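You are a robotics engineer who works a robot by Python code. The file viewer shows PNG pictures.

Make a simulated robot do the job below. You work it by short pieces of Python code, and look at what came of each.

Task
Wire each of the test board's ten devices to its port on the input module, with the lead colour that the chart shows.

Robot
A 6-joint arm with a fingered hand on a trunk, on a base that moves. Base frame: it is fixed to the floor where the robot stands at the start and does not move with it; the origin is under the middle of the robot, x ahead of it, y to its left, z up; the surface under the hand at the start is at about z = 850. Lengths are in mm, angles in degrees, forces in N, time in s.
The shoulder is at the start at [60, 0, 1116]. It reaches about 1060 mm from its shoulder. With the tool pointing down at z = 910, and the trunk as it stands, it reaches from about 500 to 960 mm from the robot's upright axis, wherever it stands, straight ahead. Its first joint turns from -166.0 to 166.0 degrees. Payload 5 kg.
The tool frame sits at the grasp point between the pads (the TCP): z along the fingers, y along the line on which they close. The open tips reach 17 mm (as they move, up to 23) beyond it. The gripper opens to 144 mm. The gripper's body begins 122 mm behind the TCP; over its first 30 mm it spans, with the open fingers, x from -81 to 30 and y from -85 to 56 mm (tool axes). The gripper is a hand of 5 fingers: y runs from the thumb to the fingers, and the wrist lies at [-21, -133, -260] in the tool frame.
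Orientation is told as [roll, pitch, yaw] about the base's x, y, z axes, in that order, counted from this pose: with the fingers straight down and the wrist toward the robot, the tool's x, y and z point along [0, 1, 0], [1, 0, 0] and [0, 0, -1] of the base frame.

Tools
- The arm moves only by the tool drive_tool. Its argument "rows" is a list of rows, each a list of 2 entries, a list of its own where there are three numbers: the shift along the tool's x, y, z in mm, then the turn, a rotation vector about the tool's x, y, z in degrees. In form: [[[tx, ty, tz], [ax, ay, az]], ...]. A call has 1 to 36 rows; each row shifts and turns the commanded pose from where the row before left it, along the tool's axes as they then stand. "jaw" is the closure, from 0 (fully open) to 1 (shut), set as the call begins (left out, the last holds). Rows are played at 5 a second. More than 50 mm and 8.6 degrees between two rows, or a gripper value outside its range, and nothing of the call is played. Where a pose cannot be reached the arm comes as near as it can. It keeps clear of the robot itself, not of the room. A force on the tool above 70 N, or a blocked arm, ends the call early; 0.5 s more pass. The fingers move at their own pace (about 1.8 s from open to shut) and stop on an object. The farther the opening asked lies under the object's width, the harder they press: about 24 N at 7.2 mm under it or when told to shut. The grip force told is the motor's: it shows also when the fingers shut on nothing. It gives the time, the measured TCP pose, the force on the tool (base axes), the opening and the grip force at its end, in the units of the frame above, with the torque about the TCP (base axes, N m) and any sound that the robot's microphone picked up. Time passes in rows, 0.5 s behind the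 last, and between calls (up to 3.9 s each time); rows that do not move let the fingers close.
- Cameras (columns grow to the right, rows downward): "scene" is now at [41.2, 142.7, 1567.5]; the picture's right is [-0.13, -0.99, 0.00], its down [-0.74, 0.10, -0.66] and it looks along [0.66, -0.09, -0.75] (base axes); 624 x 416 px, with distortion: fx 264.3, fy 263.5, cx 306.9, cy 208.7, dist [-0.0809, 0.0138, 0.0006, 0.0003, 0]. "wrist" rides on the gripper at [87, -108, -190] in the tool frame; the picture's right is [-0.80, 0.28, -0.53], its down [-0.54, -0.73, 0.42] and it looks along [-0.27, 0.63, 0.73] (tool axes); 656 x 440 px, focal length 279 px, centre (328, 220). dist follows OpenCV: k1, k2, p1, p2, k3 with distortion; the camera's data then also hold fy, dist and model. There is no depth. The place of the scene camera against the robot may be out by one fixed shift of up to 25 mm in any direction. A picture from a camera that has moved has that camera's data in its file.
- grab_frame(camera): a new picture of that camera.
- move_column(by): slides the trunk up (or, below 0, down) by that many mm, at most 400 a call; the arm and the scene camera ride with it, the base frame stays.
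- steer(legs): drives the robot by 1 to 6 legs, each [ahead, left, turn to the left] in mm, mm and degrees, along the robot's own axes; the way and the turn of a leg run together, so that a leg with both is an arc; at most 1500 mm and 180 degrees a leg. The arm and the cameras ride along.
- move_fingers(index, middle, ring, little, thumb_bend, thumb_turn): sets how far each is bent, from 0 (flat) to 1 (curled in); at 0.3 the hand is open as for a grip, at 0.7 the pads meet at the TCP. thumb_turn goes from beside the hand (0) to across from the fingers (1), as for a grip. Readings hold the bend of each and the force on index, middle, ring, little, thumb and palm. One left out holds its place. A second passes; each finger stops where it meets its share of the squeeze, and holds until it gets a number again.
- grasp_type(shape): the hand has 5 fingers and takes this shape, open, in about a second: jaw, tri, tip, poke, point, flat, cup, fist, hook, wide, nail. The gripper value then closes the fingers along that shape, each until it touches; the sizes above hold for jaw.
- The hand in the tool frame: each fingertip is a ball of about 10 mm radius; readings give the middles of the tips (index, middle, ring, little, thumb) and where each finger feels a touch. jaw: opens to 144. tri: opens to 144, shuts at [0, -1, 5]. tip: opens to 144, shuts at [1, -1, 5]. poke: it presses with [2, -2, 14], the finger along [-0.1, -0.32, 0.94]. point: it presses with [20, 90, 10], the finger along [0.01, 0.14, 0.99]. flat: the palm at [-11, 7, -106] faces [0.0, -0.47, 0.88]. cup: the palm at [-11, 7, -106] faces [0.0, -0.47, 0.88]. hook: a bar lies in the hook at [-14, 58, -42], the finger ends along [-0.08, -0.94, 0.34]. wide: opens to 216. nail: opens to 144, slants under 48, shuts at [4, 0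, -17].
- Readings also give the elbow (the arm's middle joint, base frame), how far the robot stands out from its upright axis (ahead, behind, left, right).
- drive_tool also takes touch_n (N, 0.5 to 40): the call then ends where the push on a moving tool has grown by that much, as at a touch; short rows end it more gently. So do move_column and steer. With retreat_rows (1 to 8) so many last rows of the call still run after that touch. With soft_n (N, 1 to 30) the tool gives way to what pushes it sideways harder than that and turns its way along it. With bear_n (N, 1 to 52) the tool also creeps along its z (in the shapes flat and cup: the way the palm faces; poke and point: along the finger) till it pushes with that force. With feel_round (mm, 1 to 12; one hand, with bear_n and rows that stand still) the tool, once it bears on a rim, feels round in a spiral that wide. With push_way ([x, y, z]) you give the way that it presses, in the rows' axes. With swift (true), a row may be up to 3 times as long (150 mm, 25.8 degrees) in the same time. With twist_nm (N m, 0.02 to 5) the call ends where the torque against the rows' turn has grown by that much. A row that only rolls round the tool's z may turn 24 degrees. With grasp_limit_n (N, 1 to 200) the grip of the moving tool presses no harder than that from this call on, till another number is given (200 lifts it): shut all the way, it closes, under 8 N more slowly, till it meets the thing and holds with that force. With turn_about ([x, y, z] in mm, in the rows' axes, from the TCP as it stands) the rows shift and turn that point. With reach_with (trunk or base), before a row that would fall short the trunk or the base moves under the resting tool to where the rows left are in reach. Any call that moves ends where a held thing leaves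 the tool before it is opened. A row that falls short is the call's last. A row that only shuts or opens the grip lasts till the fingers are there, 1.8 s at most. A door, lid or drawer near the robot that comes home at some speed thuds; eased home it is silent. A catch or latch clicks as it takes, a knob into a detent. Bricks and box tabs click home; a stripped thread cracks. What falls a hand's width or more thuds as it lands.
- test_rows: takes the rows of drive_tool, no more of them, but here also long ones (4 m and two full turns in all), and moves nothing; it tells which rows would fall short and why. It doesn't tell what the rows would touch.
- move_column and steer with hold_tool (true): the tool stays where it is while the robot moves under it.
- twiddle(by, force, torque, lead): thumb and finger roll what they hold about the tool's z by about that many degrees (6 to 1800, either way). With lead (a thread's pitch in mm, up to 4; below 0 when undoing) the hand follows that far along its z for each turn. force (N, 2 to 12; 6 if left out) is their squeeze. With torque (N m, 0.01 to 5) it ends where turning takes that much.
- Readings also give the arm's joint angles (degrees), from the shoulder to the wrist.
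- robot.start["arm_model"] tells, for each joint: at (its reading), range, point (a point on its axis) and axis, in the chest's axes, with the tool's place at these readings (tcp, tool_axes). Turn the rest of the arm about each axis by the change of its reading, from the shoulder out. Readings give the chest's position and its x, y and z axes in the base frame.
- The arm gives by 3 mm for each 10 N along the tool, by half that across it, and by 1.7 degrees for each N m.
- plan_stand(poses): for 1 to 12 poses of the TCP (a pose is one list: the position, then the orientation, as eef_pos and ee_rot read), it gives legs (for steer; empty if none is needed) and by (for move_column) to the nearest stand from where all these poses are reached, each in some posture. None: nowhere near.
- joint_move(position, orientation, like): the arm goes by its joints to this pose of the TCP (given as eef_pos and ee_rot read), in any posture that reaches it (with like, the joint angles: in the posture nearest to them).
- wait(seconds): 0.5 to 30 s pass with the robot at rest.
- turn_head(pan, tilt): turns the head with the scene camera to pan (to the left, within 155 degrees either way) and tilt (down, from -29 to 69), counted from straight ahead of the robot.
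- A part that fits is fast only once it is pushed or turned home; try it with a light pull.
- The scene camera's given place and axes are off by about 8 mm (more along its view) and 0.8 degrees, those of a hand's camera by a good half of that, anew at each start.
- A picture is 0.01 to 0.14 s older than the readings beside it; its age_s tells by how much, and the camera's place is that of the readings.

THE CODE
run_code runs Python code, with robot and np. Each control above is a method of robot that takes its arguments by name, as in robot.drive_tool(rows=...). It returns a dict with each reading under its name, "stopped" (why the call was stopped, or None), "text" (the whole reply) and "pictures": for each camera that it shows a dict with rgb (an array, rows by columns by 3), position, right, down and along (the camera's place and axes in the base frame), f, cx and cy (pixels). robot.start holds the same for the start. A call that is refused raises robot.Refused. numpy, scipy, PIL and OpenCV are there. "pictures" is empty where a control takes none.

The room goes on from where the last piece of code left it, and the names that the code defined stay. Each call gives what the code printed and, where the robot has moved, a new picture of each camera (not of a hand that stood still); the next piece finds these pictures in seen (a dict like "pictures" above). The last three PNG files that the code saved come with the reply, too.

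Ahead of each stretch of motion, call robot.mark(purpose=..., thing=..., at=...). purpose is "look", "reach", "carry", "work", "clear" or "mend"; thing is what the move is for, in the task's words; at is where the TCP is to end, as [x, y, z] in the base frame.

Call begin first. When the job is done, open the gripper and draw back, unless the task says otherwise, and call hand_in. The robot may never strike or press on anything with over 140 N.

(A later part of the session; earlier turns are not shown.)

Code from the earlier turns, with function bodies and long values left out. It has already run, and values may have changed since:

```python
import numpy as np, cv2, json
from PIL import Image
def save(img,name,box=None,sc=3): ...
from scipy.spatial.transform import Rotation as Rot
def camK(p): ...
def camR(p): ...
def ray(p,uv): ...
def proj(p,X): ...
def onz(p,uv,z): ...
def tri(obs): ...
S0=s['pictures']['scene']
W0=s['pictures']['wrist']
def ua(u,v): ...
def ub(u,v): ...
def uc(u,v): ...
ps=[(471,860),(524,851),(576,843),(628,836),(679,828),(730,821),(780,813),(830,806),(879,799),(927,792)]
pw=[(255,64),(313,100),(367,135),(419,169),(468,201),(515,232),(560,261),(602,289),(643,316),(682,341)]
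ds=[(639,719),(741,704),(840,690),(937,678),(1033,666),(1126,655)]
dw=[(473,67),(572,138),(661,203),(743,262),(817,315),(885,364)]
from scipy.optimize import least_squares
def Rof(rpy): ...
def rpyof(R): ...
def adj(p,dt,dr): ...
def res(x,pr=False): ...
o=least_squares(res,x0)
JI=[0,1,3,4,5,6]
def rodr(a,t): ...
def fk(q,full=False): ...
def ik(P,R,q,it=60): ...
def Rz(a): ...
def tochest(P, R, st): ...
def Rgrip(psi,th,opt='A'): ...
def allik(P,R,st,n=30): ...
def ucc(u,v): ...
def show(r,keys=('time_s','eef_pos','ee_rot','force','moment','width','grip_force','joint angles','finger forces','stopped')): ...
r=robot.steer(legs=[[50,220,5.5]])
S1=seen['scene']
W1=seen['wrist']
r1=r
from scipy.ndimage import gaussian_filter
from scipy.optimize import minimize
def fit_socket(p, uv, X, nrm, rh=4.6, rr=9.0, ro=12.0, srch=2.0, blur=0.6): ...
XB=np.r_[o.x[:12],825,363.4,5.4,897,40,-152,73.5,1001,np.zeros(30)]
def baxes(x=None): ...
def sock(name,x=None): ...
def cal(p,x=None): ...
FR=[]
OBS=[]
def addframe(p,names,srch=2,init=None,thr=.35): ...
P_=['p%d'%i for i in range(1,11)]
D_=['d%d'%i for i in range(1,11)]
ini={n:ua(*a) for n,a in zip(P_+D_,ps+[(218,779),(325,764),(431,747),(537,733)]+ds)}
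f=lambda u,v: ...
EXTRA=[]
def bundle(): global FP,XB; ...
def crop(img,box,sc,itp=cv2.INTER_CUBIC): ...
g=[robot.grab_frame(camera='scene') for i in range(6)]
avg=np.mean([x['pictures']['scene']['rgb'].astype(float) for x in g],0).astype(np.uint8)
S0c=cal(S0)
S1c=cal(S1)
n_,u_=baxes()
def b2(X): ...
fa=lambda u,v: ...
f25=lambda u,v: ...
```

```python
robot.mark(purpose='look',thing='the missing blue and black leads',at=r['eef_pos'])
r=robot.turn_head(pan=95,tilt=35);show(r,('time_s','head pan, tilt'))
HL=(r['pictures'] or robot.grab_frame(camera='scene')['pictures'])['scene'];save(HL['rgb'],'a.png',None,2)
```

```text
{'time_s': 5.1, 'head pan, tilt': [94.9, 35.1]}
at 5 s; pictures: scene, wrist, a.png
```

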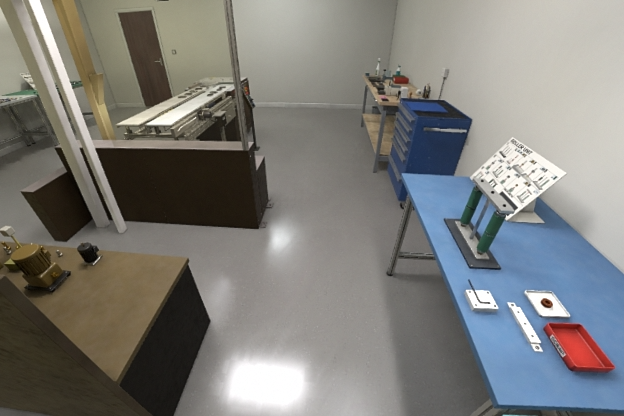

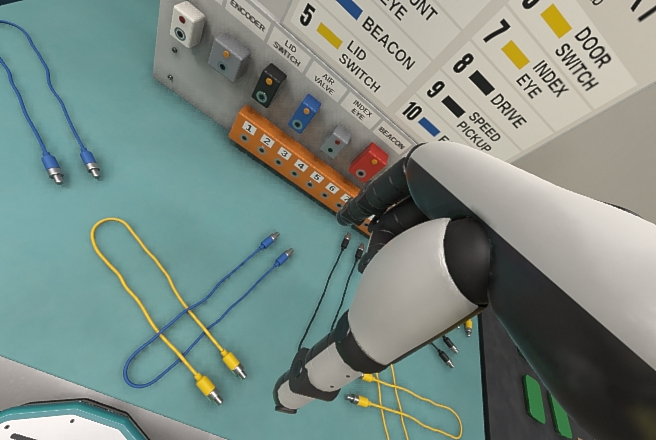

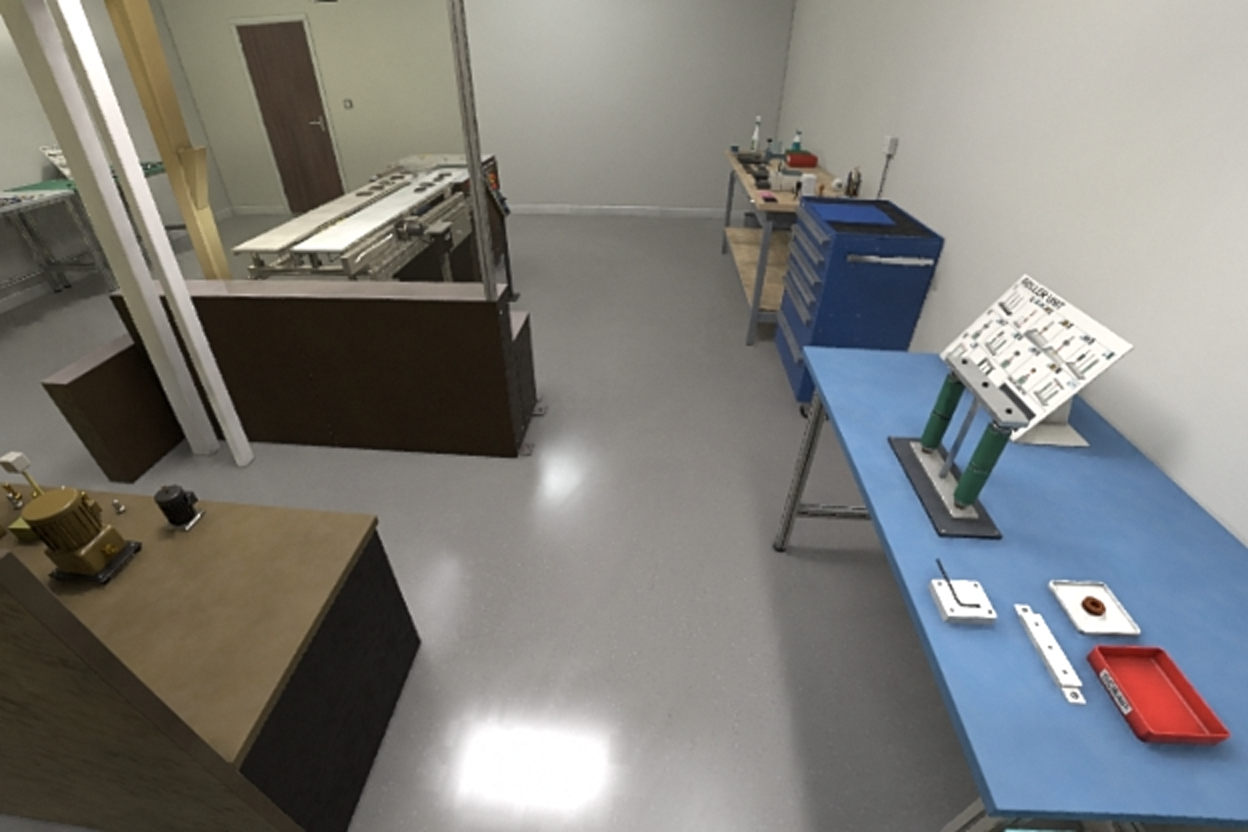

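```python
from scipy.spatial.transform import Slerp
ST={'r':r}
def cur():
    r=ST['r'];return np.array(r['eef_pos'],float),Rof(r['ee_rot'])
def stand():
    r=ST['r'];c=r['chest position'];a=r['chest axes'];return (c[0],c[1],np.degrees(np.arctan2(a[0][1],a[0][0])),c[2])
def B(n,s_,z):
    nn,u=baxes();p=sock('p1');return np.array([p[0],p[1],0])+nn*n+u*s_+[0,0,z]
def b2(X):
    nn,u=baxes();d=np.array(X)-sock('p1');return np.array([d@nn,d@u,X[2]])
def dense(wps,start=None,blend=40):
    wps=[start or cur()]+list(wps);Ps=[];Qs=[]
    for (p0,r0),(p1,r1) in zip(wps[:-1],wps[1:]):
        rv=Rot.from_matrix(r0.T@r1).as_rotvec();m=max(np.linalg.norm(np.array(p1)-p0),np.degrees(np.linalg.norm(rv))*5.8);n=max(2,int(m/2))
        for t in np.arange(n)/n: Ps.append(p0+(np.array(p1)-p0)*t);Qs.append(Rot.from_matrix(r0@Rot.from_rotvec(rv*t).as_matrix()).as_quat())
    Ps.append(np.array(wps[-1][0],float));Qs.append(Rot.from_matrix(wps[-1][1]).as_quat());Ps=np.array(Ps);Qs=np.array(Qs)
    for i in range(1,len(Qs)):
        if Qs[i]@Qs[i-1]<0: Qs[i]*=-1
    A=np.hstack([Ps,Qs]);o=A.copy();h=int(blend/2)
    for i in range(len(A)):
        k=min(h,i//2,(len(A)-1-i)//2);o[i]=A[i-k:i+k+1].mean(0)
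    return o[:,:3],Rot.from_quat(o[:,3:])
def plan(wps,v=44,w=7.6,start=None,blend=40,ease=True):
    Ps,Rs=dense(wps,start,blend)
    d=np.maximum(np.linalg.norm(np.diff(Ps,axis=0),axis=1)/v,np.degrees((Rs[:-1].inv()*Rs[1:]).magnitude())/w)+1e-9;c=np.r_[0,np.cumsum(d)];L=c[-1]
    n=max(1,int(np.ceil(L+(1.0 if ease and L>1 else 0))));wt=np.ones(n)
    if ease and n>=3: wt[0]=.55;wt[-1]=.45
    t=np.cumsum(wt)/wt.sum()*L;t[-1]=L;t=np.minimum(t,L);sl=Slerp(c,Rs)
    return [(np.array([np.interp(x,c,Ps[:,k]) for k in range(3)]),sl(x).as_matrix()) for x in t]
def torows(poses,start=None):
    p,R=start or cur();rows=[]
    for p1,R1 in poses:
        rows.append([(R.T@(p1-p)).round(3).tolist(),np.degrees(Rot.from_matrix(R.T@R1).as_rotvec()).round(3).tolist()]);p,R=p1,R1
    return rows
def check(poses,q=None,st=None,pr=True):
    q=np.array(ST['r']['joint angles'] if q is None else q,float);st=st or stand();out=[]
    for p,R in poses:
        q1,e,sv=ik(*tochest(p,R,st),q);out.append((q1,e,sv,np.abs(q1-q).max()));q=q1
    if pr: print('n',len(poses),'end q',np.round(q[JI]).tolist(),'max err',round(max(o[1] for o in out),4),'min sv',round(min(o[2] for o in out),2),'max dq',round(max(o[3] for o in out),1),'qmin',np.round(np.min([o[0][JI] for o in out],0)).tolist(),'qmax',np.round(np.max([o[0][JI] for o in out],0)).tolist())
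    return out
def drive(rows,quiet=False,**k):
    r=robot.drive_tool(rows=rows,**k);ST['r']=r
    if not quiet: show(r)
    return r
def go(wps,v=44,w=7.6,blend=40,**k):
    poses=plan(wps,v,w,blend=blend);o=check(poses)
    assert max(x[1] for x in o)<2e-3,'unreachable'
    rows=torows(poses)
    while rows:
        r=drive(rows[:36],**k);rows=rows[36:]
        if r['stopped']: break
    p,R=cur();print('miss',p-poses[-1][0],np.round(np.degrees(Rot.from_matrix(R@poses[-1][1].T).as_rotvec()),2).tolist())
    return r
Rt1=Rof(r1['ee_rot']);CAMP=Rt1.T@(W1['position']-np.array(r1['eef_pos']));CAMR=Rt1.T@camR(W1);print(CAMP)
def wcam(P,R):
    q=dict(W1);q['position']=P+R@CAMP;q['right'],q['down'],q['along']=(R@CAMR).T;return cal(q)
PSI=XB[14]
Pl,Rl=B(-35,-40,1120),Rgrip(PSI,0)
q=wcam(Pl,Rl);print(b2(q['position']))
print(proj(q,[B(a,b,850) for a in(50,285) for b in(-208,0,200,573)]))
poses=plan([(Pl,Rl)]);o=check(poses)
print(np.array([b2(p+R@CAMP) for p,R in poses]))
print(robot.test_rows(rows=torows(poses))['text'])
```

```text
[  88.2 -107.1 -188.7]
[  53.7 -146.5 1309.1]
[[  82.   446.6]
 [ 194.9  278.7]
 [ 253.2  192. ]
 [ 312.1  104.4]
 [-210.7  356.8]
 [  27.7  191.4]
 [ 136.7  115.8]
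 [ 238.6   45. ]]
n 13 end q [-19.0, 72.0, 2.0, -108.0, 160.0, 24.0] max err 0.0506 min sv 0.01 max dq 29.4 qmin [-19.0, -20.0, 2.0, -108.0, 43.0, -31.0] qmax [16.0, 72.0, 126.0, 0.0, 160.0, 64.0]
[[-399.9   54.8 1316.9]
 [-363.5   25.8 1316.2]
 [-325.6   -1.3 1315.5]
 [-286.5  -26.4 1314.8]
 [-246.3  -49.3 1314. ]
 [-205.5  -69.9 1313.3]
 [-164.4  -88.2 1312.6]
 [-123.1 -104.1 1311.9]
 [ -82.1 -117.6 1311.2]
 [ -41.7 -128.8 1310.5]
 [  -2.1 -137.8 1309.7]
 [  36.3 -144.7 1309. ]
 [  53.2 -147.1 1308.7]]
would fall short: row 13 (row 13: the arm is stretched; short by 5.0 mm and 1.0 degrees; the last pose is in reach with the trunk moved by 50.0 mm; with reach_with the robot looks for a place from which the rows are in reach)
fingertips at the last pose, as now bent (base frame): [[800.0, 323.0, 1115.0], [778.0, 403.0, 1187.0], [756.0, 406.0, 1199.0], [740.0, 406.0, 1208.0], [784.0, 482.0, 1118.0]]
at 5 s; pictures: scene, wrist
```

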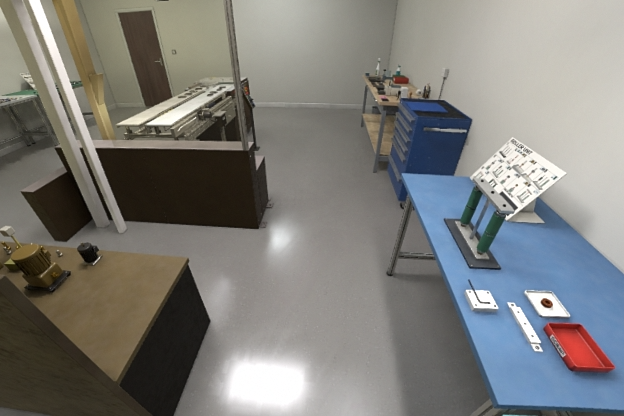

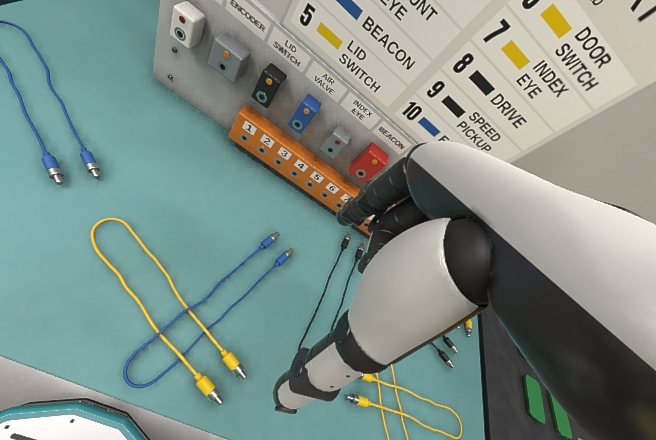

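```python
hp=[[x,y,z] for x in(-82,-24,34) for y in(-94,-20,60) for z in(-184,-110,-45)]+[[0,30,15],[0,-30,15],[0,60,0],[0,-60,0]]
hp+=[(CAMP+25*np.array(d)).tolist() for d in np.vstack([np.eye(3),-np.eye(3)])]+[(np.array([-21,-133,-260])+60*np.array(d)).tolist() for d in np.vstack([np.eye(3),-np.eye(3)])]
HP=np.array(hp,float)
def toB(X):
    nn,u=baxes();d=np.atleast_2d(X)-sock('p1');return np.stack([d@nn,d@u,np.atleast_2d(X)[:,2]],1)
BOX=[((35,-210,850),(75,575,1102)),((35,-33,1100),(75,397,1410)),((0,-180,980),(36,545,1065)),((0,-25,868),(36,385,950))]
def clear(P,R):
    X=toB(P+HP@R.T);return min(np.linalg.norm(np.maximum(0,np.maximum(np.array(a)-X,X-np.array(b))),axis=1).min() for a,b in BOX)
hm=np.zeros((440,656),np.uint8);cv2.fillPoly(hm,[np.array([(410,145),(450,140),(656,220),(656,440),(555,440),(480,310),(380,360),(310,330),(300,280),(360,170)])],1)
G=np.array([B(a,b,852) for a in np.linspace(70,270,6) for b in np.linspace(-190,600,14)]);GB=toB(G)
def vis(P,R):
    q=wcam(P,R);c=toB(q['position'])[0];uv=proj(q,G);ok=(uv[:,0]>0)&(uv[:,0]<655)&(uv[:,1]>0)&(uv[:,1]<439)&((G-q['position'])@q['along']>0)
    ok&=hm[np.clip(uv[:,1],0,439).astype(int),np.clip(uv[:,0],0,655).astype(int)]==0
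    if c[0]<40:
        t=(40-c[0])/(GB[:,0]-c[0]);I=c+(GB-c)*t[:,None];ok&=~(((I[:,1]>-210)&(I[:,2]<1100))|((I[:,1]>-31)&(I[:,1]<396)&(I[:,2]<1410)))
    return ok.mean()
rs=np.random.RandomState(1);best=[]
for k in range(2500):
    R=Rgrip(PSI+rs.uniform(-30,45),rs.uniform(10,60));P=B(rs.uniform(-30,140),rs.uniform(-200,-80),rs.uniform(1130,1230))
    if clear(P,R)<35: continue
    v=vis(P,R)
    if v<.6: continue
    q,e,sv=ik(*tochest(P,R,stand()),[-23,39,0,60,-76,65,120])
    if e<1e-3 and sv>.08: best.append((v,toB(P)[0],rpyof(R),q[JI],sv,clear(P,R),P,R))
best.sort(key=lambda b:-b[0])
for b in best[:8]: print(round(b[0],2),*b[1:4],round(b[4],2),round(b[5]))
```

```text
0.81 [  -0.   -89.8 1149. ] [ 29.4   0.  -99.1] [-27.   53.4  32.4 -88.6 122.9  93.4] 0.1 40
0.8 [   3.6 -149.6 1150.7] [ 24.4   0.  -82.3] [-29.4  51.4  34.  -80.3 112.7  85.6] 0.12 42
0.76 [ -19.8 -185.4 1134.5] [ 16.8   0.  -73.2] [-31.2  51.3  34.3 -77.4 113.2  75.7] 0.12 48
0.75 [  23.6 -134.5 1198.2] [ 34.7   0.  -89.4] [-29.7  53.7  26.9 -87.6 115.7  91.8] 0.08 44
0.75 [  -5.6 -119.3 1147.6] [ 29.7   0.  -97. ] [-29.3  53.7  32.1 -88.7 122.8  93.8] 0.1 42
0.74 [ -17.3 -155.6 1142.3] [ 18.6   0.  -76. ] [-29.4  47.1  40.9 -76.2 109.7  80.9] 0.15 50
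0.74 [  38.2 -130.1 1202.9] [ 31.4  -0.  -79.8] [-27.3  49.8  31.8 -79.  105.4  87.6] 0.11 37
0.74 [ -27.2 -138.2 1131.9] [ 23.6   0.  -92.2] [-30.2  50.9  37.2 -84.4 121.5  90.1] 0.13 55
at 5 s; pictures: none, as the robot has not moved
```

```python
Pl,Rl=B(2,-148,1150),Rgrip(PSI+2,24)
poses=plan([(B(-120,-110,1165),Rgrip(PSI+20,22)),(Pl,Rl)]);check(poses);print([round(clear(*p)) for p in poses])
robot.mark(purpose='look',thing='the missing blue and black leads',at=Pl.tolist())
ST['r']=robot.turn_head(pan=-7.7,tilt=48.6)
r=go([(B(-120,-110,1165),Rgrip(PSI+20,22)),(Pl,Rl)],jaw=0.78);print(r['text'])
W2=r['pictures']['wrist'];S2=r['pictures']['scene'];r2=r
save(W2['rgb'],'a.png',None,2.4)
```

```text
n 14 end q [-29.0, 52.0, 33.0, -81.0, 114.0, 85.0] max err 0.0002 min sv 0.11 max dq 22.0 qmin [-30.0, -21.0, 33.0, -81.0, 40.0, -32.0] qmax [17.0, 52.0, 126.0, 2.0, 114.0, 97.0]
[250, 234, 219, 206, 193, 182, 167, 152, 139, 126, 104, 78, 56, 43]
n 14 end q [-29.0, 52.0, 33.0, -81.0, 114.0, 85.0] max err 0.0002 min sv 0.11 max dq 22.0 qmin [-30.0, -21.0, 33.0, -81.0, 40.0, -32.0] qmax [17.0, 52.0, 126.0, 2.0, 114.0, 97.0]
{'time_s': 11.3, 'eef_pos': [819.0, 512.6, 1150.5], 'ee_rot': [24.0, -0.2, -82.9], 'force': [0.3, 0.0, -0.4], 'moment': [0.01, 0.04, 0.0], 'width': 33.0, 'grip_force': 0.0, 'joint angles': [-29.6, 51.3, 0.0, 33.7, -81.0, 114.2, 85.0], 'finger forces': [0.1, 0.0, 0.0, 0.0, 0.0, 0.1], 'stopped': None}
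miss [-0.3  3.5  0.5] [-0.2, -0.02, -0.01]
time_s: 11.3
eef_pos: [819.0, 512.6, 1150.5]
ee_rot: [24.0, -0.2, -82.9]
force: [0.3, 0.0, -0.4]
moment: [0.01, 0.04, 0.0]
width: 33.0
grip_force: 0.0
shape: tip
bend: [0.61, 0.93, 0.95, 0.96, 0.61, 1.0]
finger forces: [0.1, 0.0, 0.0, 0.0, 0.0, 0.1]
fingertips: [[0.0, 25.0, 5.1], [-11.1, -5.4, -65.6], [-35.4, -11.2, -78.9], [-52.0, -12.1, -86.9], [0.5, -26.8, 4.0]]
joint angles: [-29.6, 51.3, 0.0, 33.7, -81.0, 114.2, 85.0]
elbow: [343.5, 392.3, 1307.8]
joints allow a turn about the tool's z of: [0.0, -90.0]
trunk travel left (down, up): [-525.0, 65.0]
robot x, y, heading: [38.5, 217.1, 5.4]
stands out: [821.0, 319.0, 405.0, 319.0]
chest position: [39.9, 217.1, 1115.2]
chest axes: [[0.9955, 0.0944, -0.0015], [-0.0944, 0.9955, -0.0014], [0.0014, 0.0015, 1.0]]
head pan, tilt: [-7.8, 48.6]
Traceback (most recent call last):
  File "code13", line 7, in <module>
    W2=r['pictures']['wrist'];S2=r['pictures']['scene'];r2=r
       ~~~~~~~~~~~~~^^^^^^^^^
KeyError: 'wrist'
at 11 s; pictures: scene, wrist
```

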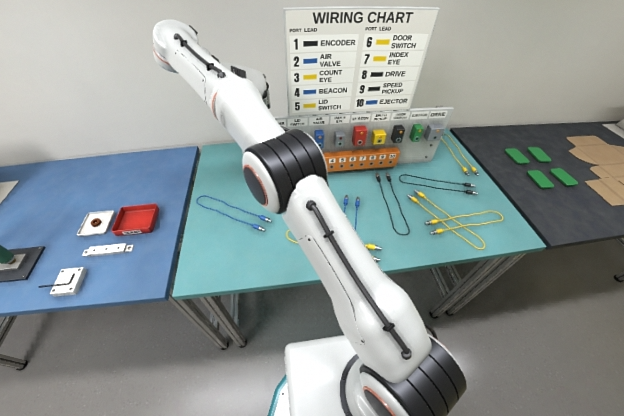

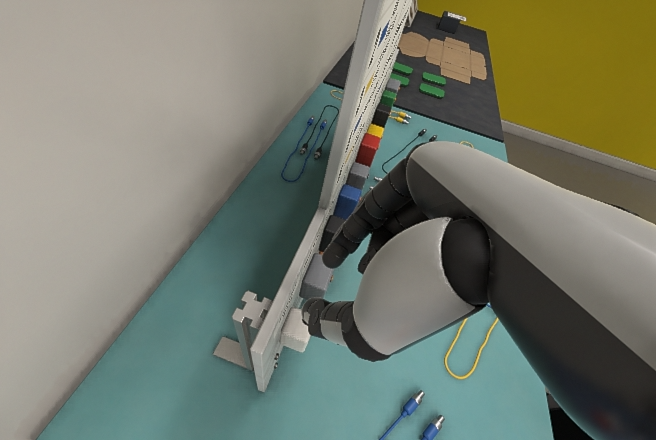

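```python
W2=seen['wrist'];S2=seen['scene'];r2=ST['r']
def grab(c,n=1):
    g=[robot.grab_frame(camera=c)['pictures'][c] for i in range(n)];p=dict(g[0]);p['rgb']=np.mean([x['rgb'].astype(float) for x in g],0).round().astype(np.uint8);return p
W2=grab('wrist',4)
save(W2['rgb'],'a.png',(265,75,385,195),11)
def top(p,nr,sr,z=856,sc=2,grid=50):
    q=cal(p);ns=np.arange(nr[1],nr[0],-1/sc);ss=np.arange(sr[0],sr[1],1/sc);SS,NN=np.meshgrid(ss,ns);nn,u=baxes();o=B(0,0,z)
    X=o+NN.reshape(-1,1)*nn+SS.reshape(-1,1)*u;c=(X-q['position'])@camR(q);x=c[:,0]/c[:,2];y=c[:,1]/c[:,2]
    if 'dist' in q:
        k=q['dist'];r2_=x*x+y*y;f=1+k[0]*r2_+k[1]*r2_**2;x,y=x*f+2*k[2]*x*y+k[3]*(r2_+2*x*x),y*f+k[2]*(r2_+2*y*y)+2*k[3]*x*y
    U=(x*q['f']+q['cx']);V=(y*q.get('fy',q['f'])+q['cy']);U[c[:,2]<1]=-99
    im=cv2.remap(q['rgb'],U.reshape(SS.shape).astype(np.float32),V.reshape(SS.shape).astype(np.float32),cv2.INTER_CUBIC)
    if grid:
        for a in np.arange(np.ceil(nr[0]/grid)*grid,nr[1],grid):
            y_=int((nr[1]-a)*sc);cv2.putText(im,'%d'%a,(2,y_+4),0,.45,(255,0,0),1)
            for b in np.arange(np.ceil(sr[0]/grid)*grid,sr[1],grid): cv2.drawMarker(im,(int((b-sr[0])*sc),y_),(255,0,0),0,5,1)
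        for b in np.arange(np.ceil(sr[0]/grid)*grid,sr[1],grid): cv2.putText(im,'%d'%b,(int((b-sr[0])*sc)-12,12),0,.45,(255,0,0),1)
    return im
Image.fromarray(top(W2,(0,320),(-250,800),sc=1.5)).save('b.png')
Image.fromarray(top(S2,(-450,300),(-430,830),sc=1.25)).save('c.png')
```

```text
at 11 s; pictures: a.png, b.png, c.png
```

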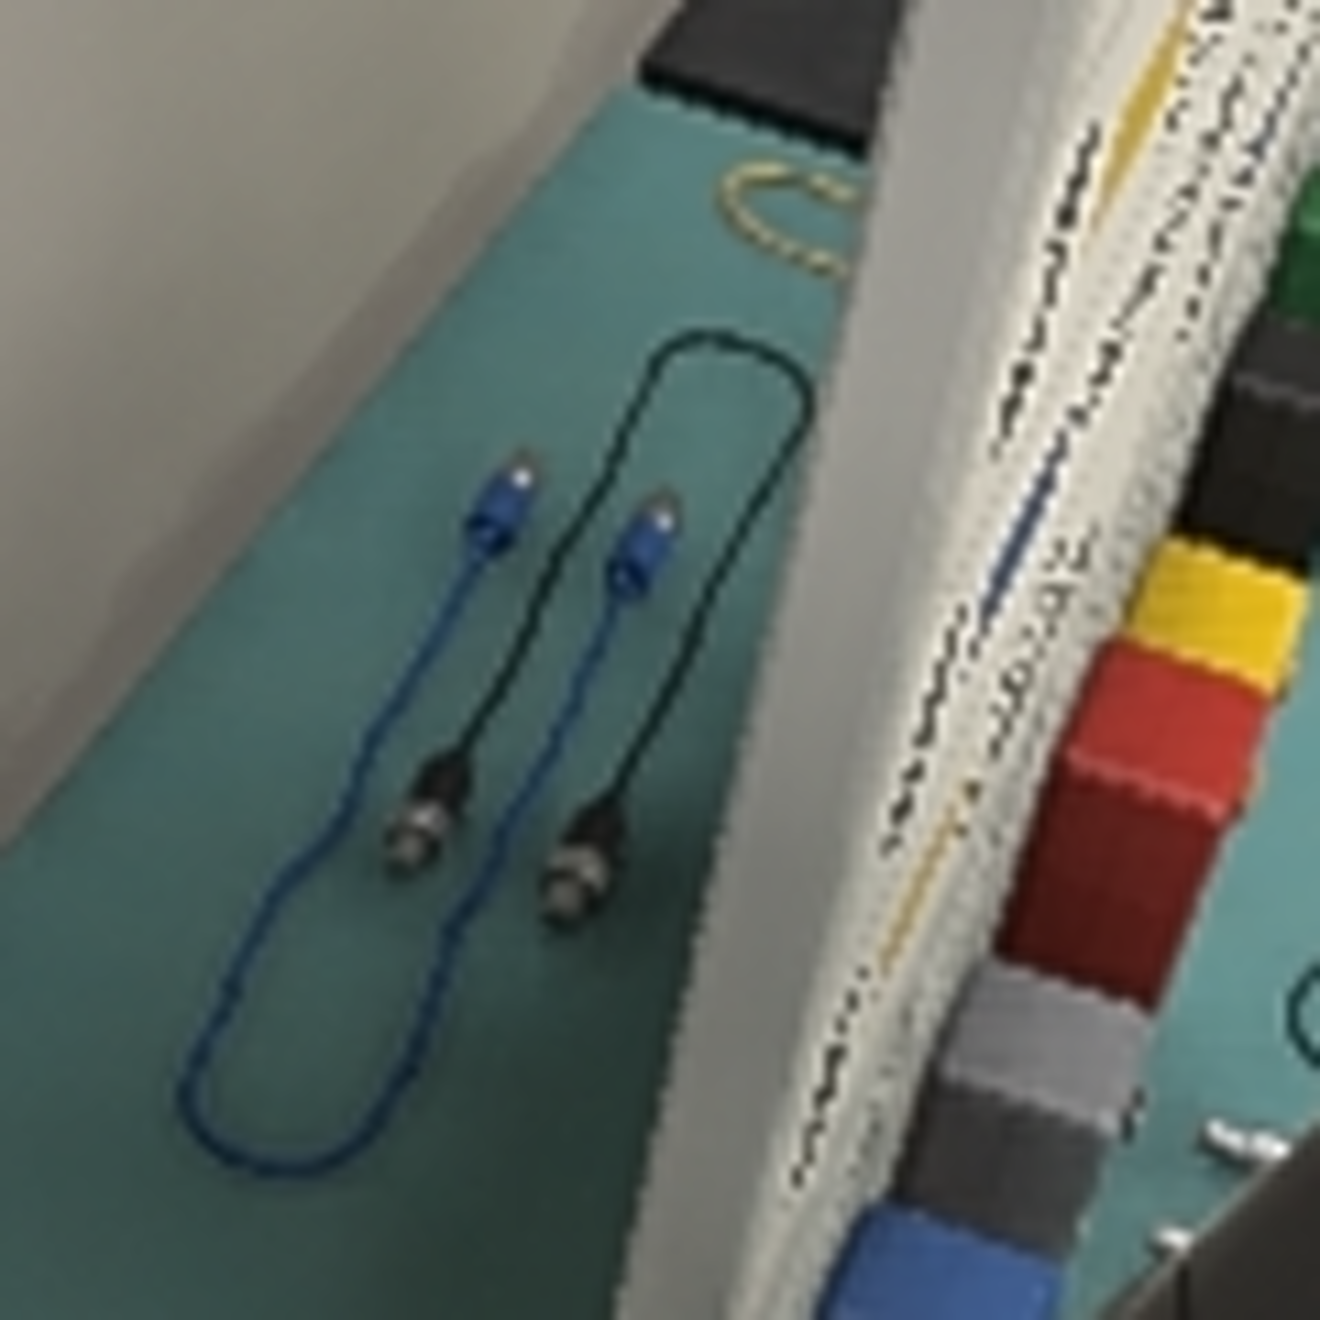

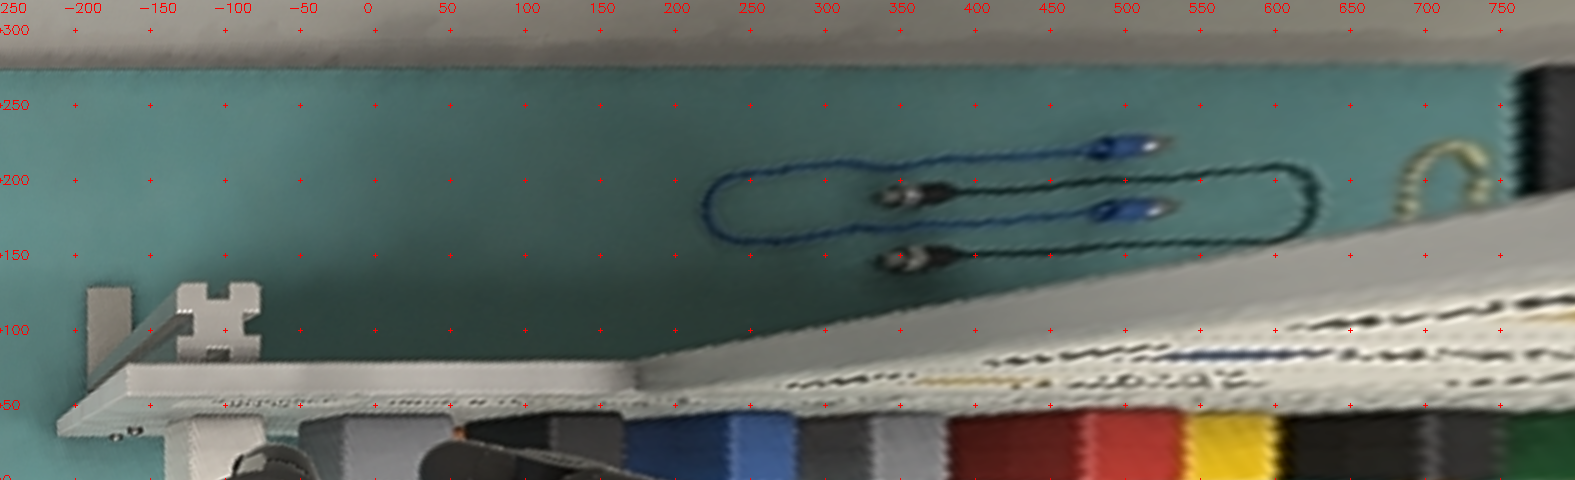

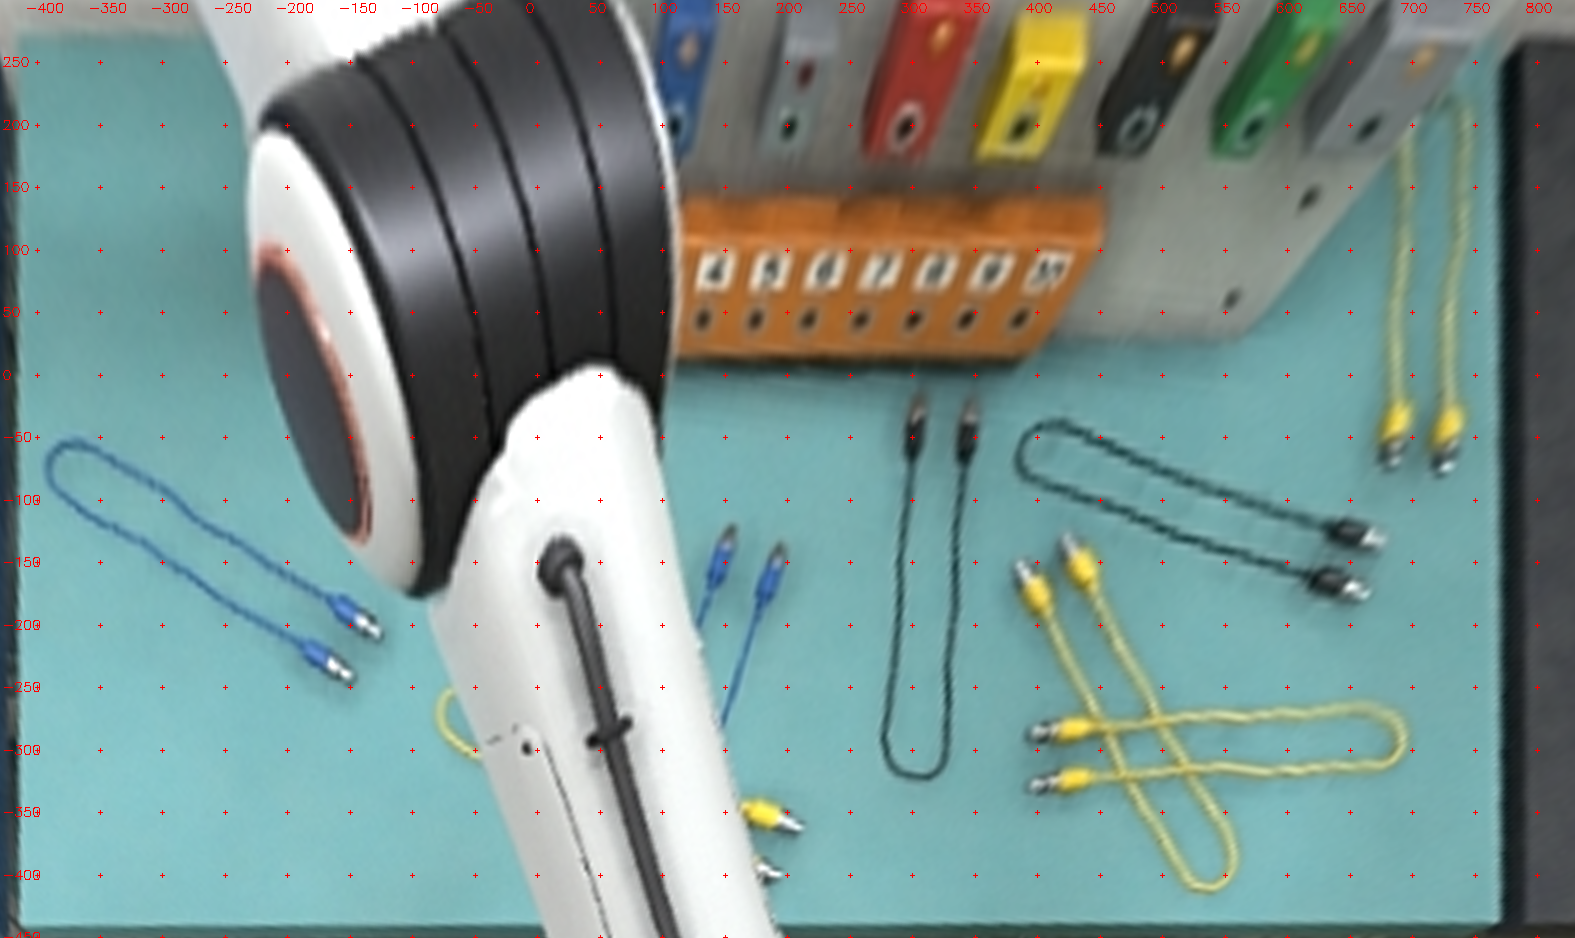

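```python
GP=np.array([0.3,-0.9,4.5])
def at(X,R): return (np.array(X,float)-R@GP,R)
THA=35
Rk=Rgrip(PSI-3,THA);Xk=B(-48,302,858)
wps=[at(B(-130,-60,1150),Rgrip(PSI,30)),at(B(-130,260,1020),Rk),at(Xk+[-25,0,70],Rk)]
poses=plan(wps);check(poses);print([round(clear(*p)) for p in poses])
robot.mark(purpose='reach',thing='black lead, first plug',at=at(Xk,Rk)[0].tolist())
r=go(wps,jaw=0.8)
W3=grab('wrist',3);r3=r
save(W3['rgb'],'a.png',None,2.4)
```

```text
n 15 end q [10.0, 29.0, 108.0, -94.0, 39.0, 156.0] max err 0.0001 min sv 0.18 max dq 17.8 qmin [-30.0, 8.0, 48.0, -94.0, 39.0, 93.0] qmax [10.0, 43.0, 117.0, -74.0, 108.0, 156.0]
[58, 80, 111, 135, 138, 132, 127, 124, 124, 123, 123, 116, 98, 75, 66]
n 15 end q [10.0, 29.0, 108.0, -94.0, 39.0, 156.0] max err 0.0001 min sv 0.18 max dq 17.8 qmin [-30.0, 8.0, 48.0, -94.0, 39.0, 93.0] qmax [10.0, 43.0, 117.0, -74.0, 108.0, 156.0]
{'time_s': 15.5, 'eef_pos': [785.1, 51.5, 930.1], 'ee_rot': [34.8, 0.3, -87.9], 'force': [0.4, 0.2, 0.2], 'moment': [0.0, 0.0, 0.0], 'width': 27.5, 'grip_force': 0.1, 'joint angles': [10.2, 29.2, 0.0, 107.5, -92.7, 38.3, 155.1], 'finger forces': [0.0, 0.1, 0.0, 0.0, 0.0, 0.0], 'stopped': None}
miss [ 3.3 -3.9 -1.4] [0.29, 0.21, -0.01]
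at 16 s; pictures: scene, wrist, a.png
```

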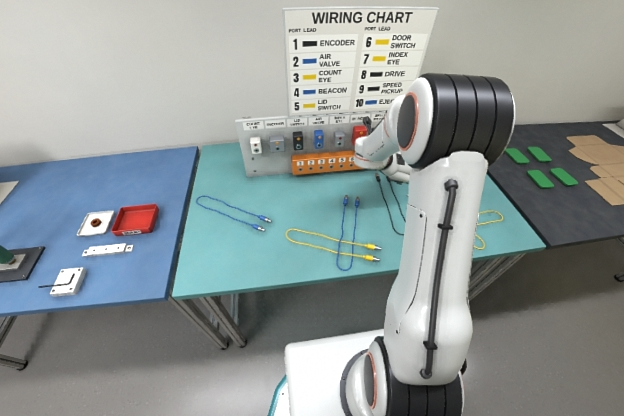

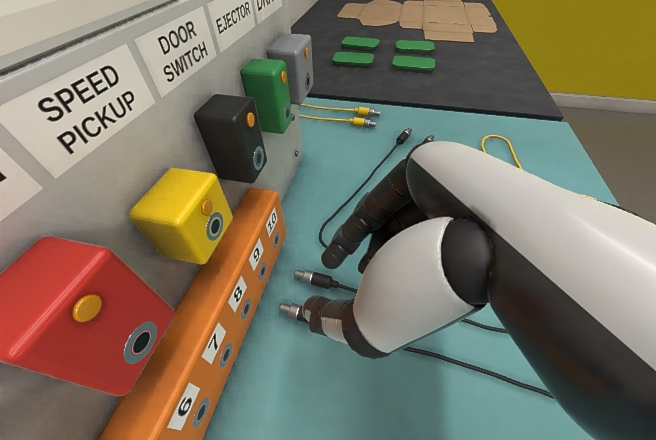

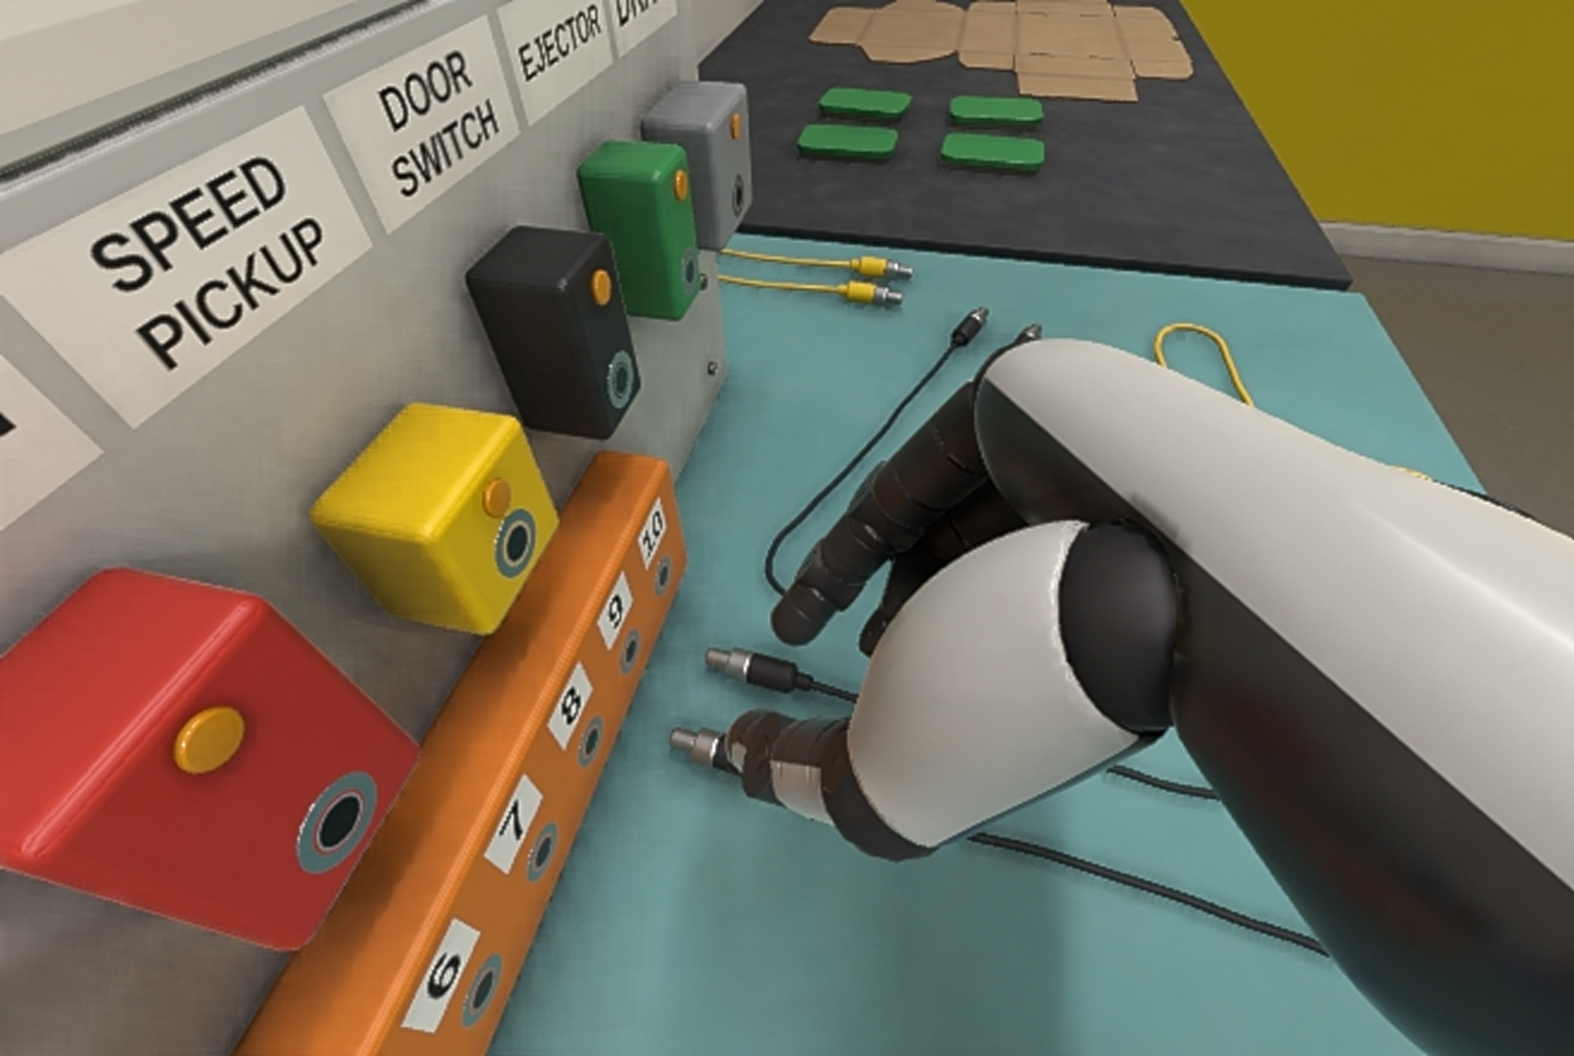

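```python
addframe(W3,['p6','p7','p8','p9','p10','d6','d7','d8','d9','d10'],1,{n:uc(*a) for n,a in zip(['p6','p7','p8','p9','p10','d6','d7','d8','d9','d10'],[(482,990),(542,852),(590,741),(630,651),(662,575),(338,822),(516,543),(620,380),(689,272),(739,194)])})
addframe(S2,P_[3:]+D_[4:],1)
bundle()
Image.fromarray(top(W3,(-110,10),(270,380),z=858,sc=10,grid=10)).save('a.png')
save(W3['rgb'],'b.png',(265,230,385,350),10)
```

```text
p6 [5.8 0.6] 0.13 | p7 [5.  0.6] 0.15 | p8 [4.6 0.6] 0.14 | p9 [4.1 0.5] 0.12 | p10 [3.7 0.5] 0.14 | d6 [9.5 1.6] 0.25 | d7 [6.7 1.2] 0.26 | d8 [5.9 1. ] 0.33 | d9 [4.6 0.7] 0.42 | d10 [3.7 0.8] 0.22 | 
p4 [0.1 0. ] 0.01 | p5 [0.1 0.1] 0.03 | p6 [0.1 0. ] 0.03 | p7 [-0.   0.1] 0.04 | p8 [-0.   0.1] 0.04 | p9 [-0.1  0. ] 0.07 | p10 [-0.1 -0. ] 0.03 | d5 [0.1 0. ] 0.07 | d6 [ 0. -0.] 0.27 | d7 [-0.  0.] 0.1 | d8 [0.1 0.2] 0.27 | d9 [0.1 0.1] 0.21 | d10 [-0.1  0.1] 0.01 | 
cost 7.4 244
cams [-11.34, 18.28, -0.7, -0.39, 0.31, 0.14, -2.2, 0.07, -0.87, -0.19, 0.45, 0.17]
board [827.9, 362.18, 5.14, 893.94, 39.94, -152.42, 73.85, 998.66] sd [1.33, 1.38, 2.77, 0.11, 0.14, 0.16, 2.03, 1.5, 0.2, 3.01, 0.12, 0.6, 0.21, 2.92]
depth [ 0.3 -0.   1.   0.4  0.1  0.1  0.1  0.2  0.   0. ] ds [ 0.   0.  -0.  -0.  -0.  -0.1  0.   0.   0.  -0. ] dz [-0.1 -0.   0.   0.   0.   0.   0.   0.1  0.  -0.1]
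at 16 s; pictures: a.png, b.png
```

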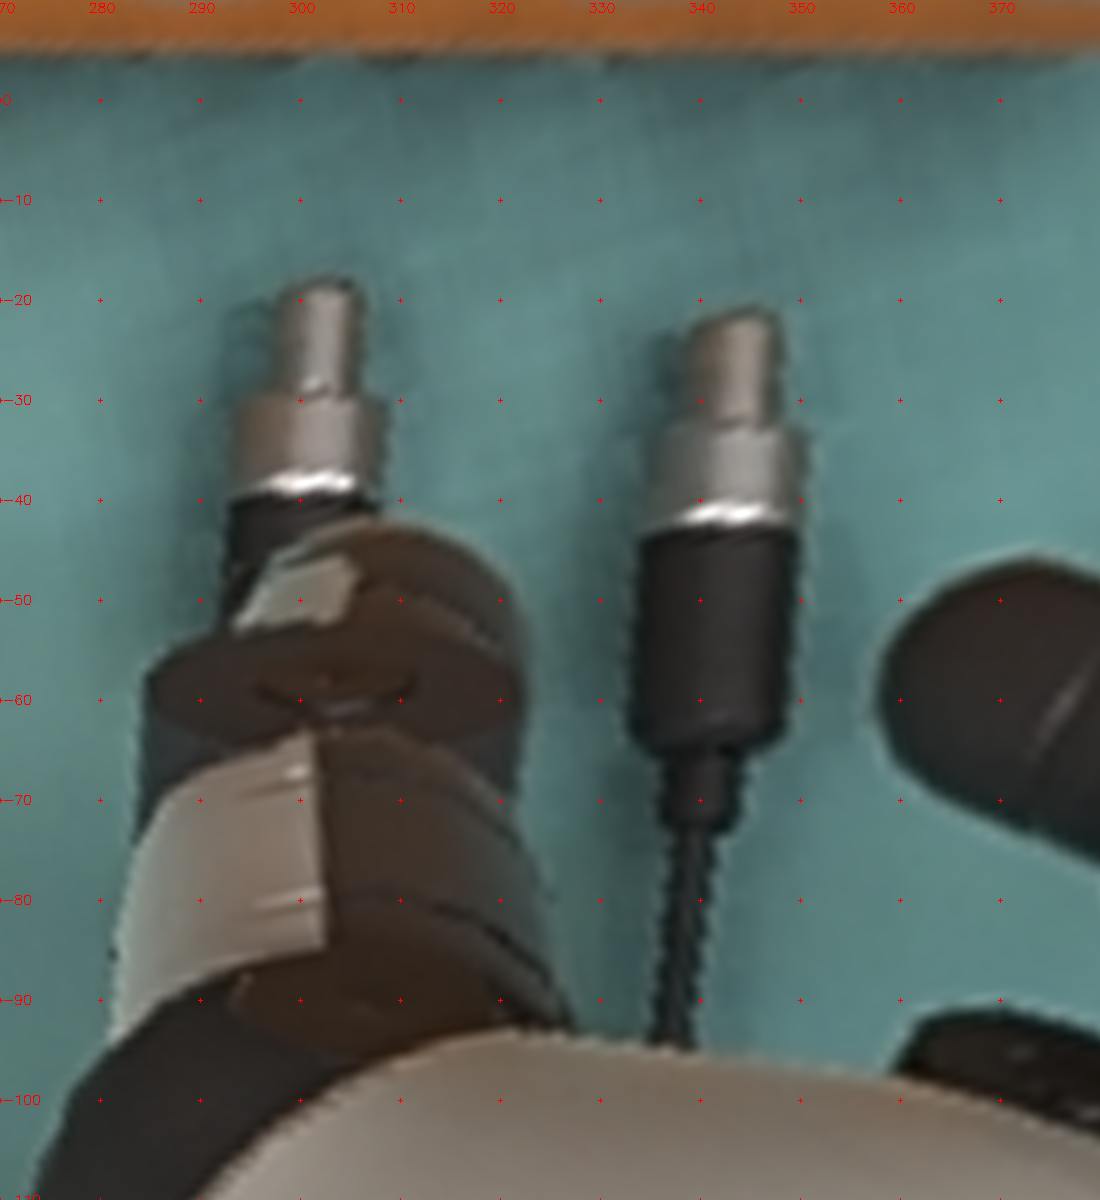

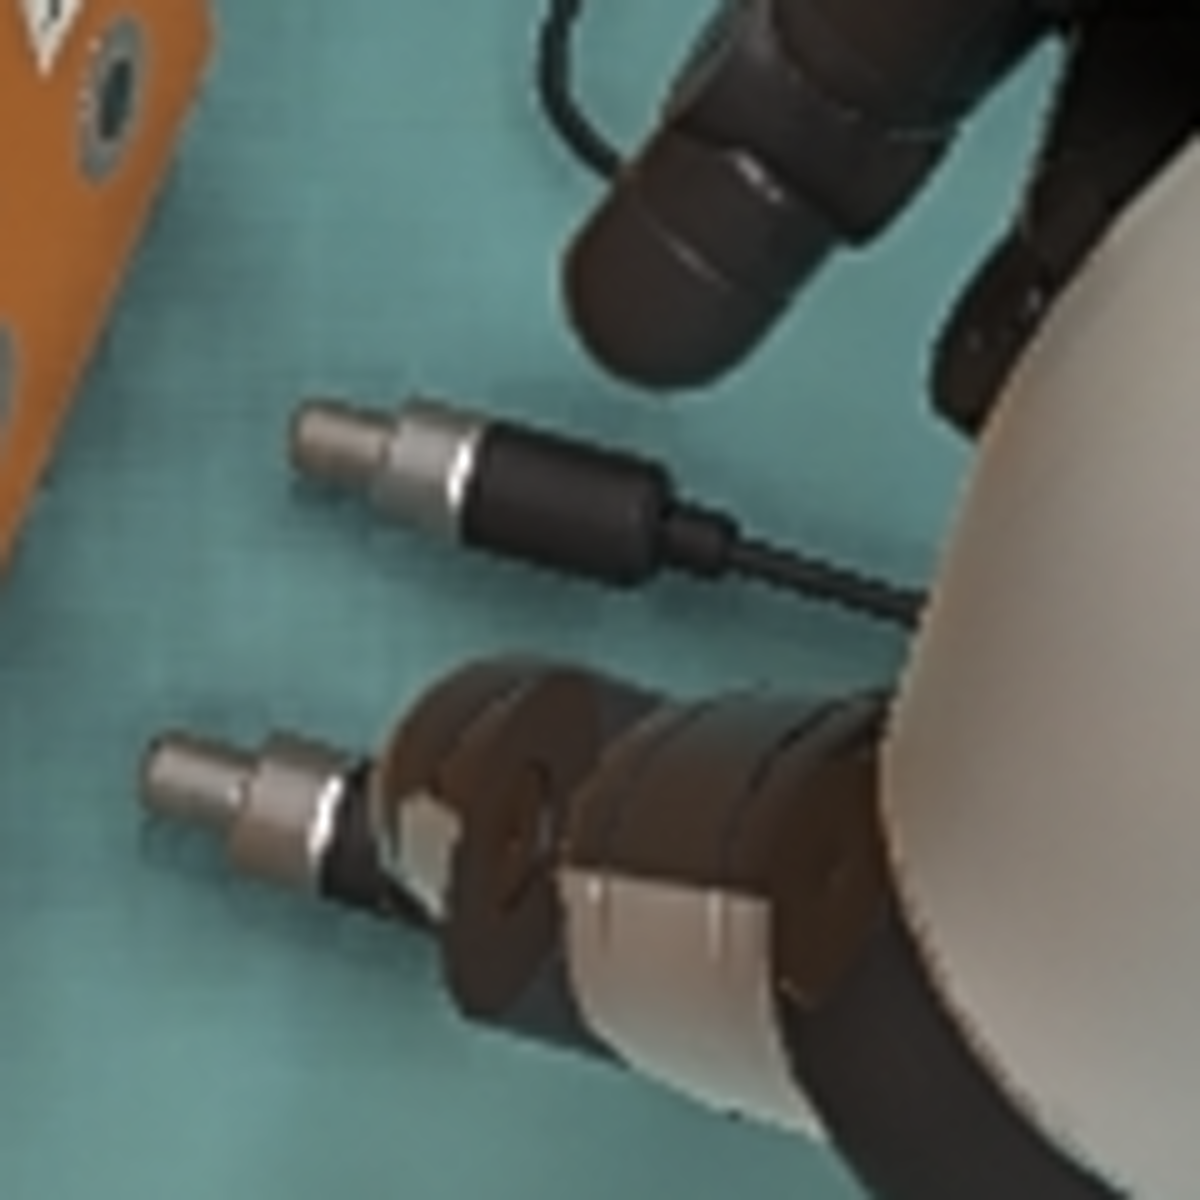

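```python
P,R=cur();ft=np.array(r3['fingertips']);print(proj(cal(W3),P+R@ft[0]),(665.5/10-.5+265,285.5/10-.5+230))
PSI=XB[14]
Rk=Rgrip(PSI-4,THA);Xk=B(-52.3,299.5,860)
r=go([at(Xk+[-2,0,30],Rk),at(Xk+[0,0,9],Rk)],v=25,jaw=0.82)
P,R=cur();T=at(Xk+[0,0,-8],Rk)
r=go([at(Xk+[0,0,4],Rk),T],v=2.5,touch_n=2.0);print(r['text'])
P,R=cur();print('tips',[P+R@np.array(f) for f in r['fingertips']])
W4=grab('wrist',3);save(W4['rgb'],'b.png',(265,220,385,340),10)
```

```text
[[331.7 257.6]] (331.05, 258.05)
n 4 end q [9.0, 38.0, 104.0, -100.0, 40.0, 164.0] max err 0.0 min sv 0.22 max dq 3.0 qmin [9.0, 31.0, 104.0, -100.0, 39.0, 157.0] qmax [10.0, 38.0, 107.0, -94.0, 40.0, 164.0]
{'time_s': 16.8, 'eef_pos': [798.7, 59.6, 873.5], 'ee_rot': [35.0, 0.2, -88.9], 'force': [-0.1, 0.3, 0.4], 'moment': [0.05, 0.01, 0.06], 'width': 26.5, 'grip_force': 0.1, 'joint angles': [9.0, 37.4, 0.0, 104.3, -99.4, 39.6, 164.3], 'finger forces': [0.0, 0.1, 0.1, 0.0, 0.0, 0.0], 'stopped': None}
miss [-1.2  1.4  1. ] [0.2, 0.0, -0.04]
n 9 end q [9.0, 40.0, 104.0, -102.0, 40.0, 167.0] max err 0.0 min sv 0.22 max dq 0.4 qmin [9.0, 38.0, 104.0, -102.0, 40.0, 165.0] qmax [9.0, 40.0, 104.0, -100.0, 40.0, 167.0]
{'time_s': 18.3, 'eef_pos': [798.4, 59.3, 868.9], 'ee_rot': [35.0, -0.5, -88.8], 'force': [0.5, 0.5, 1.5], 'moment': [0.02, 0.02, -0.01], 'width': 26.5, 'grip_force': 0.0, 'joint angles': [8.9, 38.1, 0.0, 104.1, -100.3, 40.1, 164.8], 'finger forces': [0.0, 0.0, 0.0, 0.0, 0.5, 0.0], 'stopped': "stopped in row 5: the force on the tool changed by as much as was asked; the commanded pose now lies on the row's line, as far along as the tool got"}
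miss [-1.5  1.1 13.4] [-0.5, -0.01, 0.06]
time_s: 18.3
eef_pos: [798.4, 59.3, 868.9]
ee_rot: [35.0, -0.5, -88.8]
force: [0.5, 0.5, 1.5]
moment: [0.02, 0.02, -0.01]
width: 26.5
grip_force: 0.0
shape: tip
bend: [0.62, 0.93, 0.95, 0.96, 0.62, 1.0]
finger forces: [0.0, 0.0, 0.0, 0.0, 0.5, 0.0]
fingertips: [[1.0, 23.3, 5.2], [-11.4, -5.2, -66.9], [-35.7, -9.4, -78.1], [-51.2, -11.3, -87.8], [0.2, -23.9, 4.0]]
touch: [-, -, -, -, [-8.1, -25.7, 16.3]]
joint angles: [8.9, 38.1, 0.0, 104.1, -100.3, 40.1, 164.8]
elbow: [348.4, 208.3, 1369.6]
joints allow a turn about the tool's z of: [170.0, -10.0]
trunk travel left (down, up): [-525.0, 65.0]
robot x, y, heading: [38.5, 217.1, 5.4]
stands out: [764.0, 319.0, 319.0, 319.0]
chest position: [40.9, 216.3, 1116.3]
chest axes: [[0.9955, 0.0944, -0.0013], [-0.0944, 0.9955, 0.0], [0.0013, 0.0001, 1.0]]
head pan, tilt: [-7.8, 48.6]
stopped in row 5: the force on the tool changed by as much as was asked; the commanded pose now lies on the row's line, as far along as the tool got
tips [array([802.7,  36.1, 865.4]), array([750.6,  63.9, 917.1]), array([724.2,  67.5, 912.3]), array([705.9,  69. , 911.4]), array([800.4,  83.2, 865.5])]
at 18 s; pictures: scene, wrist, b.png
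```

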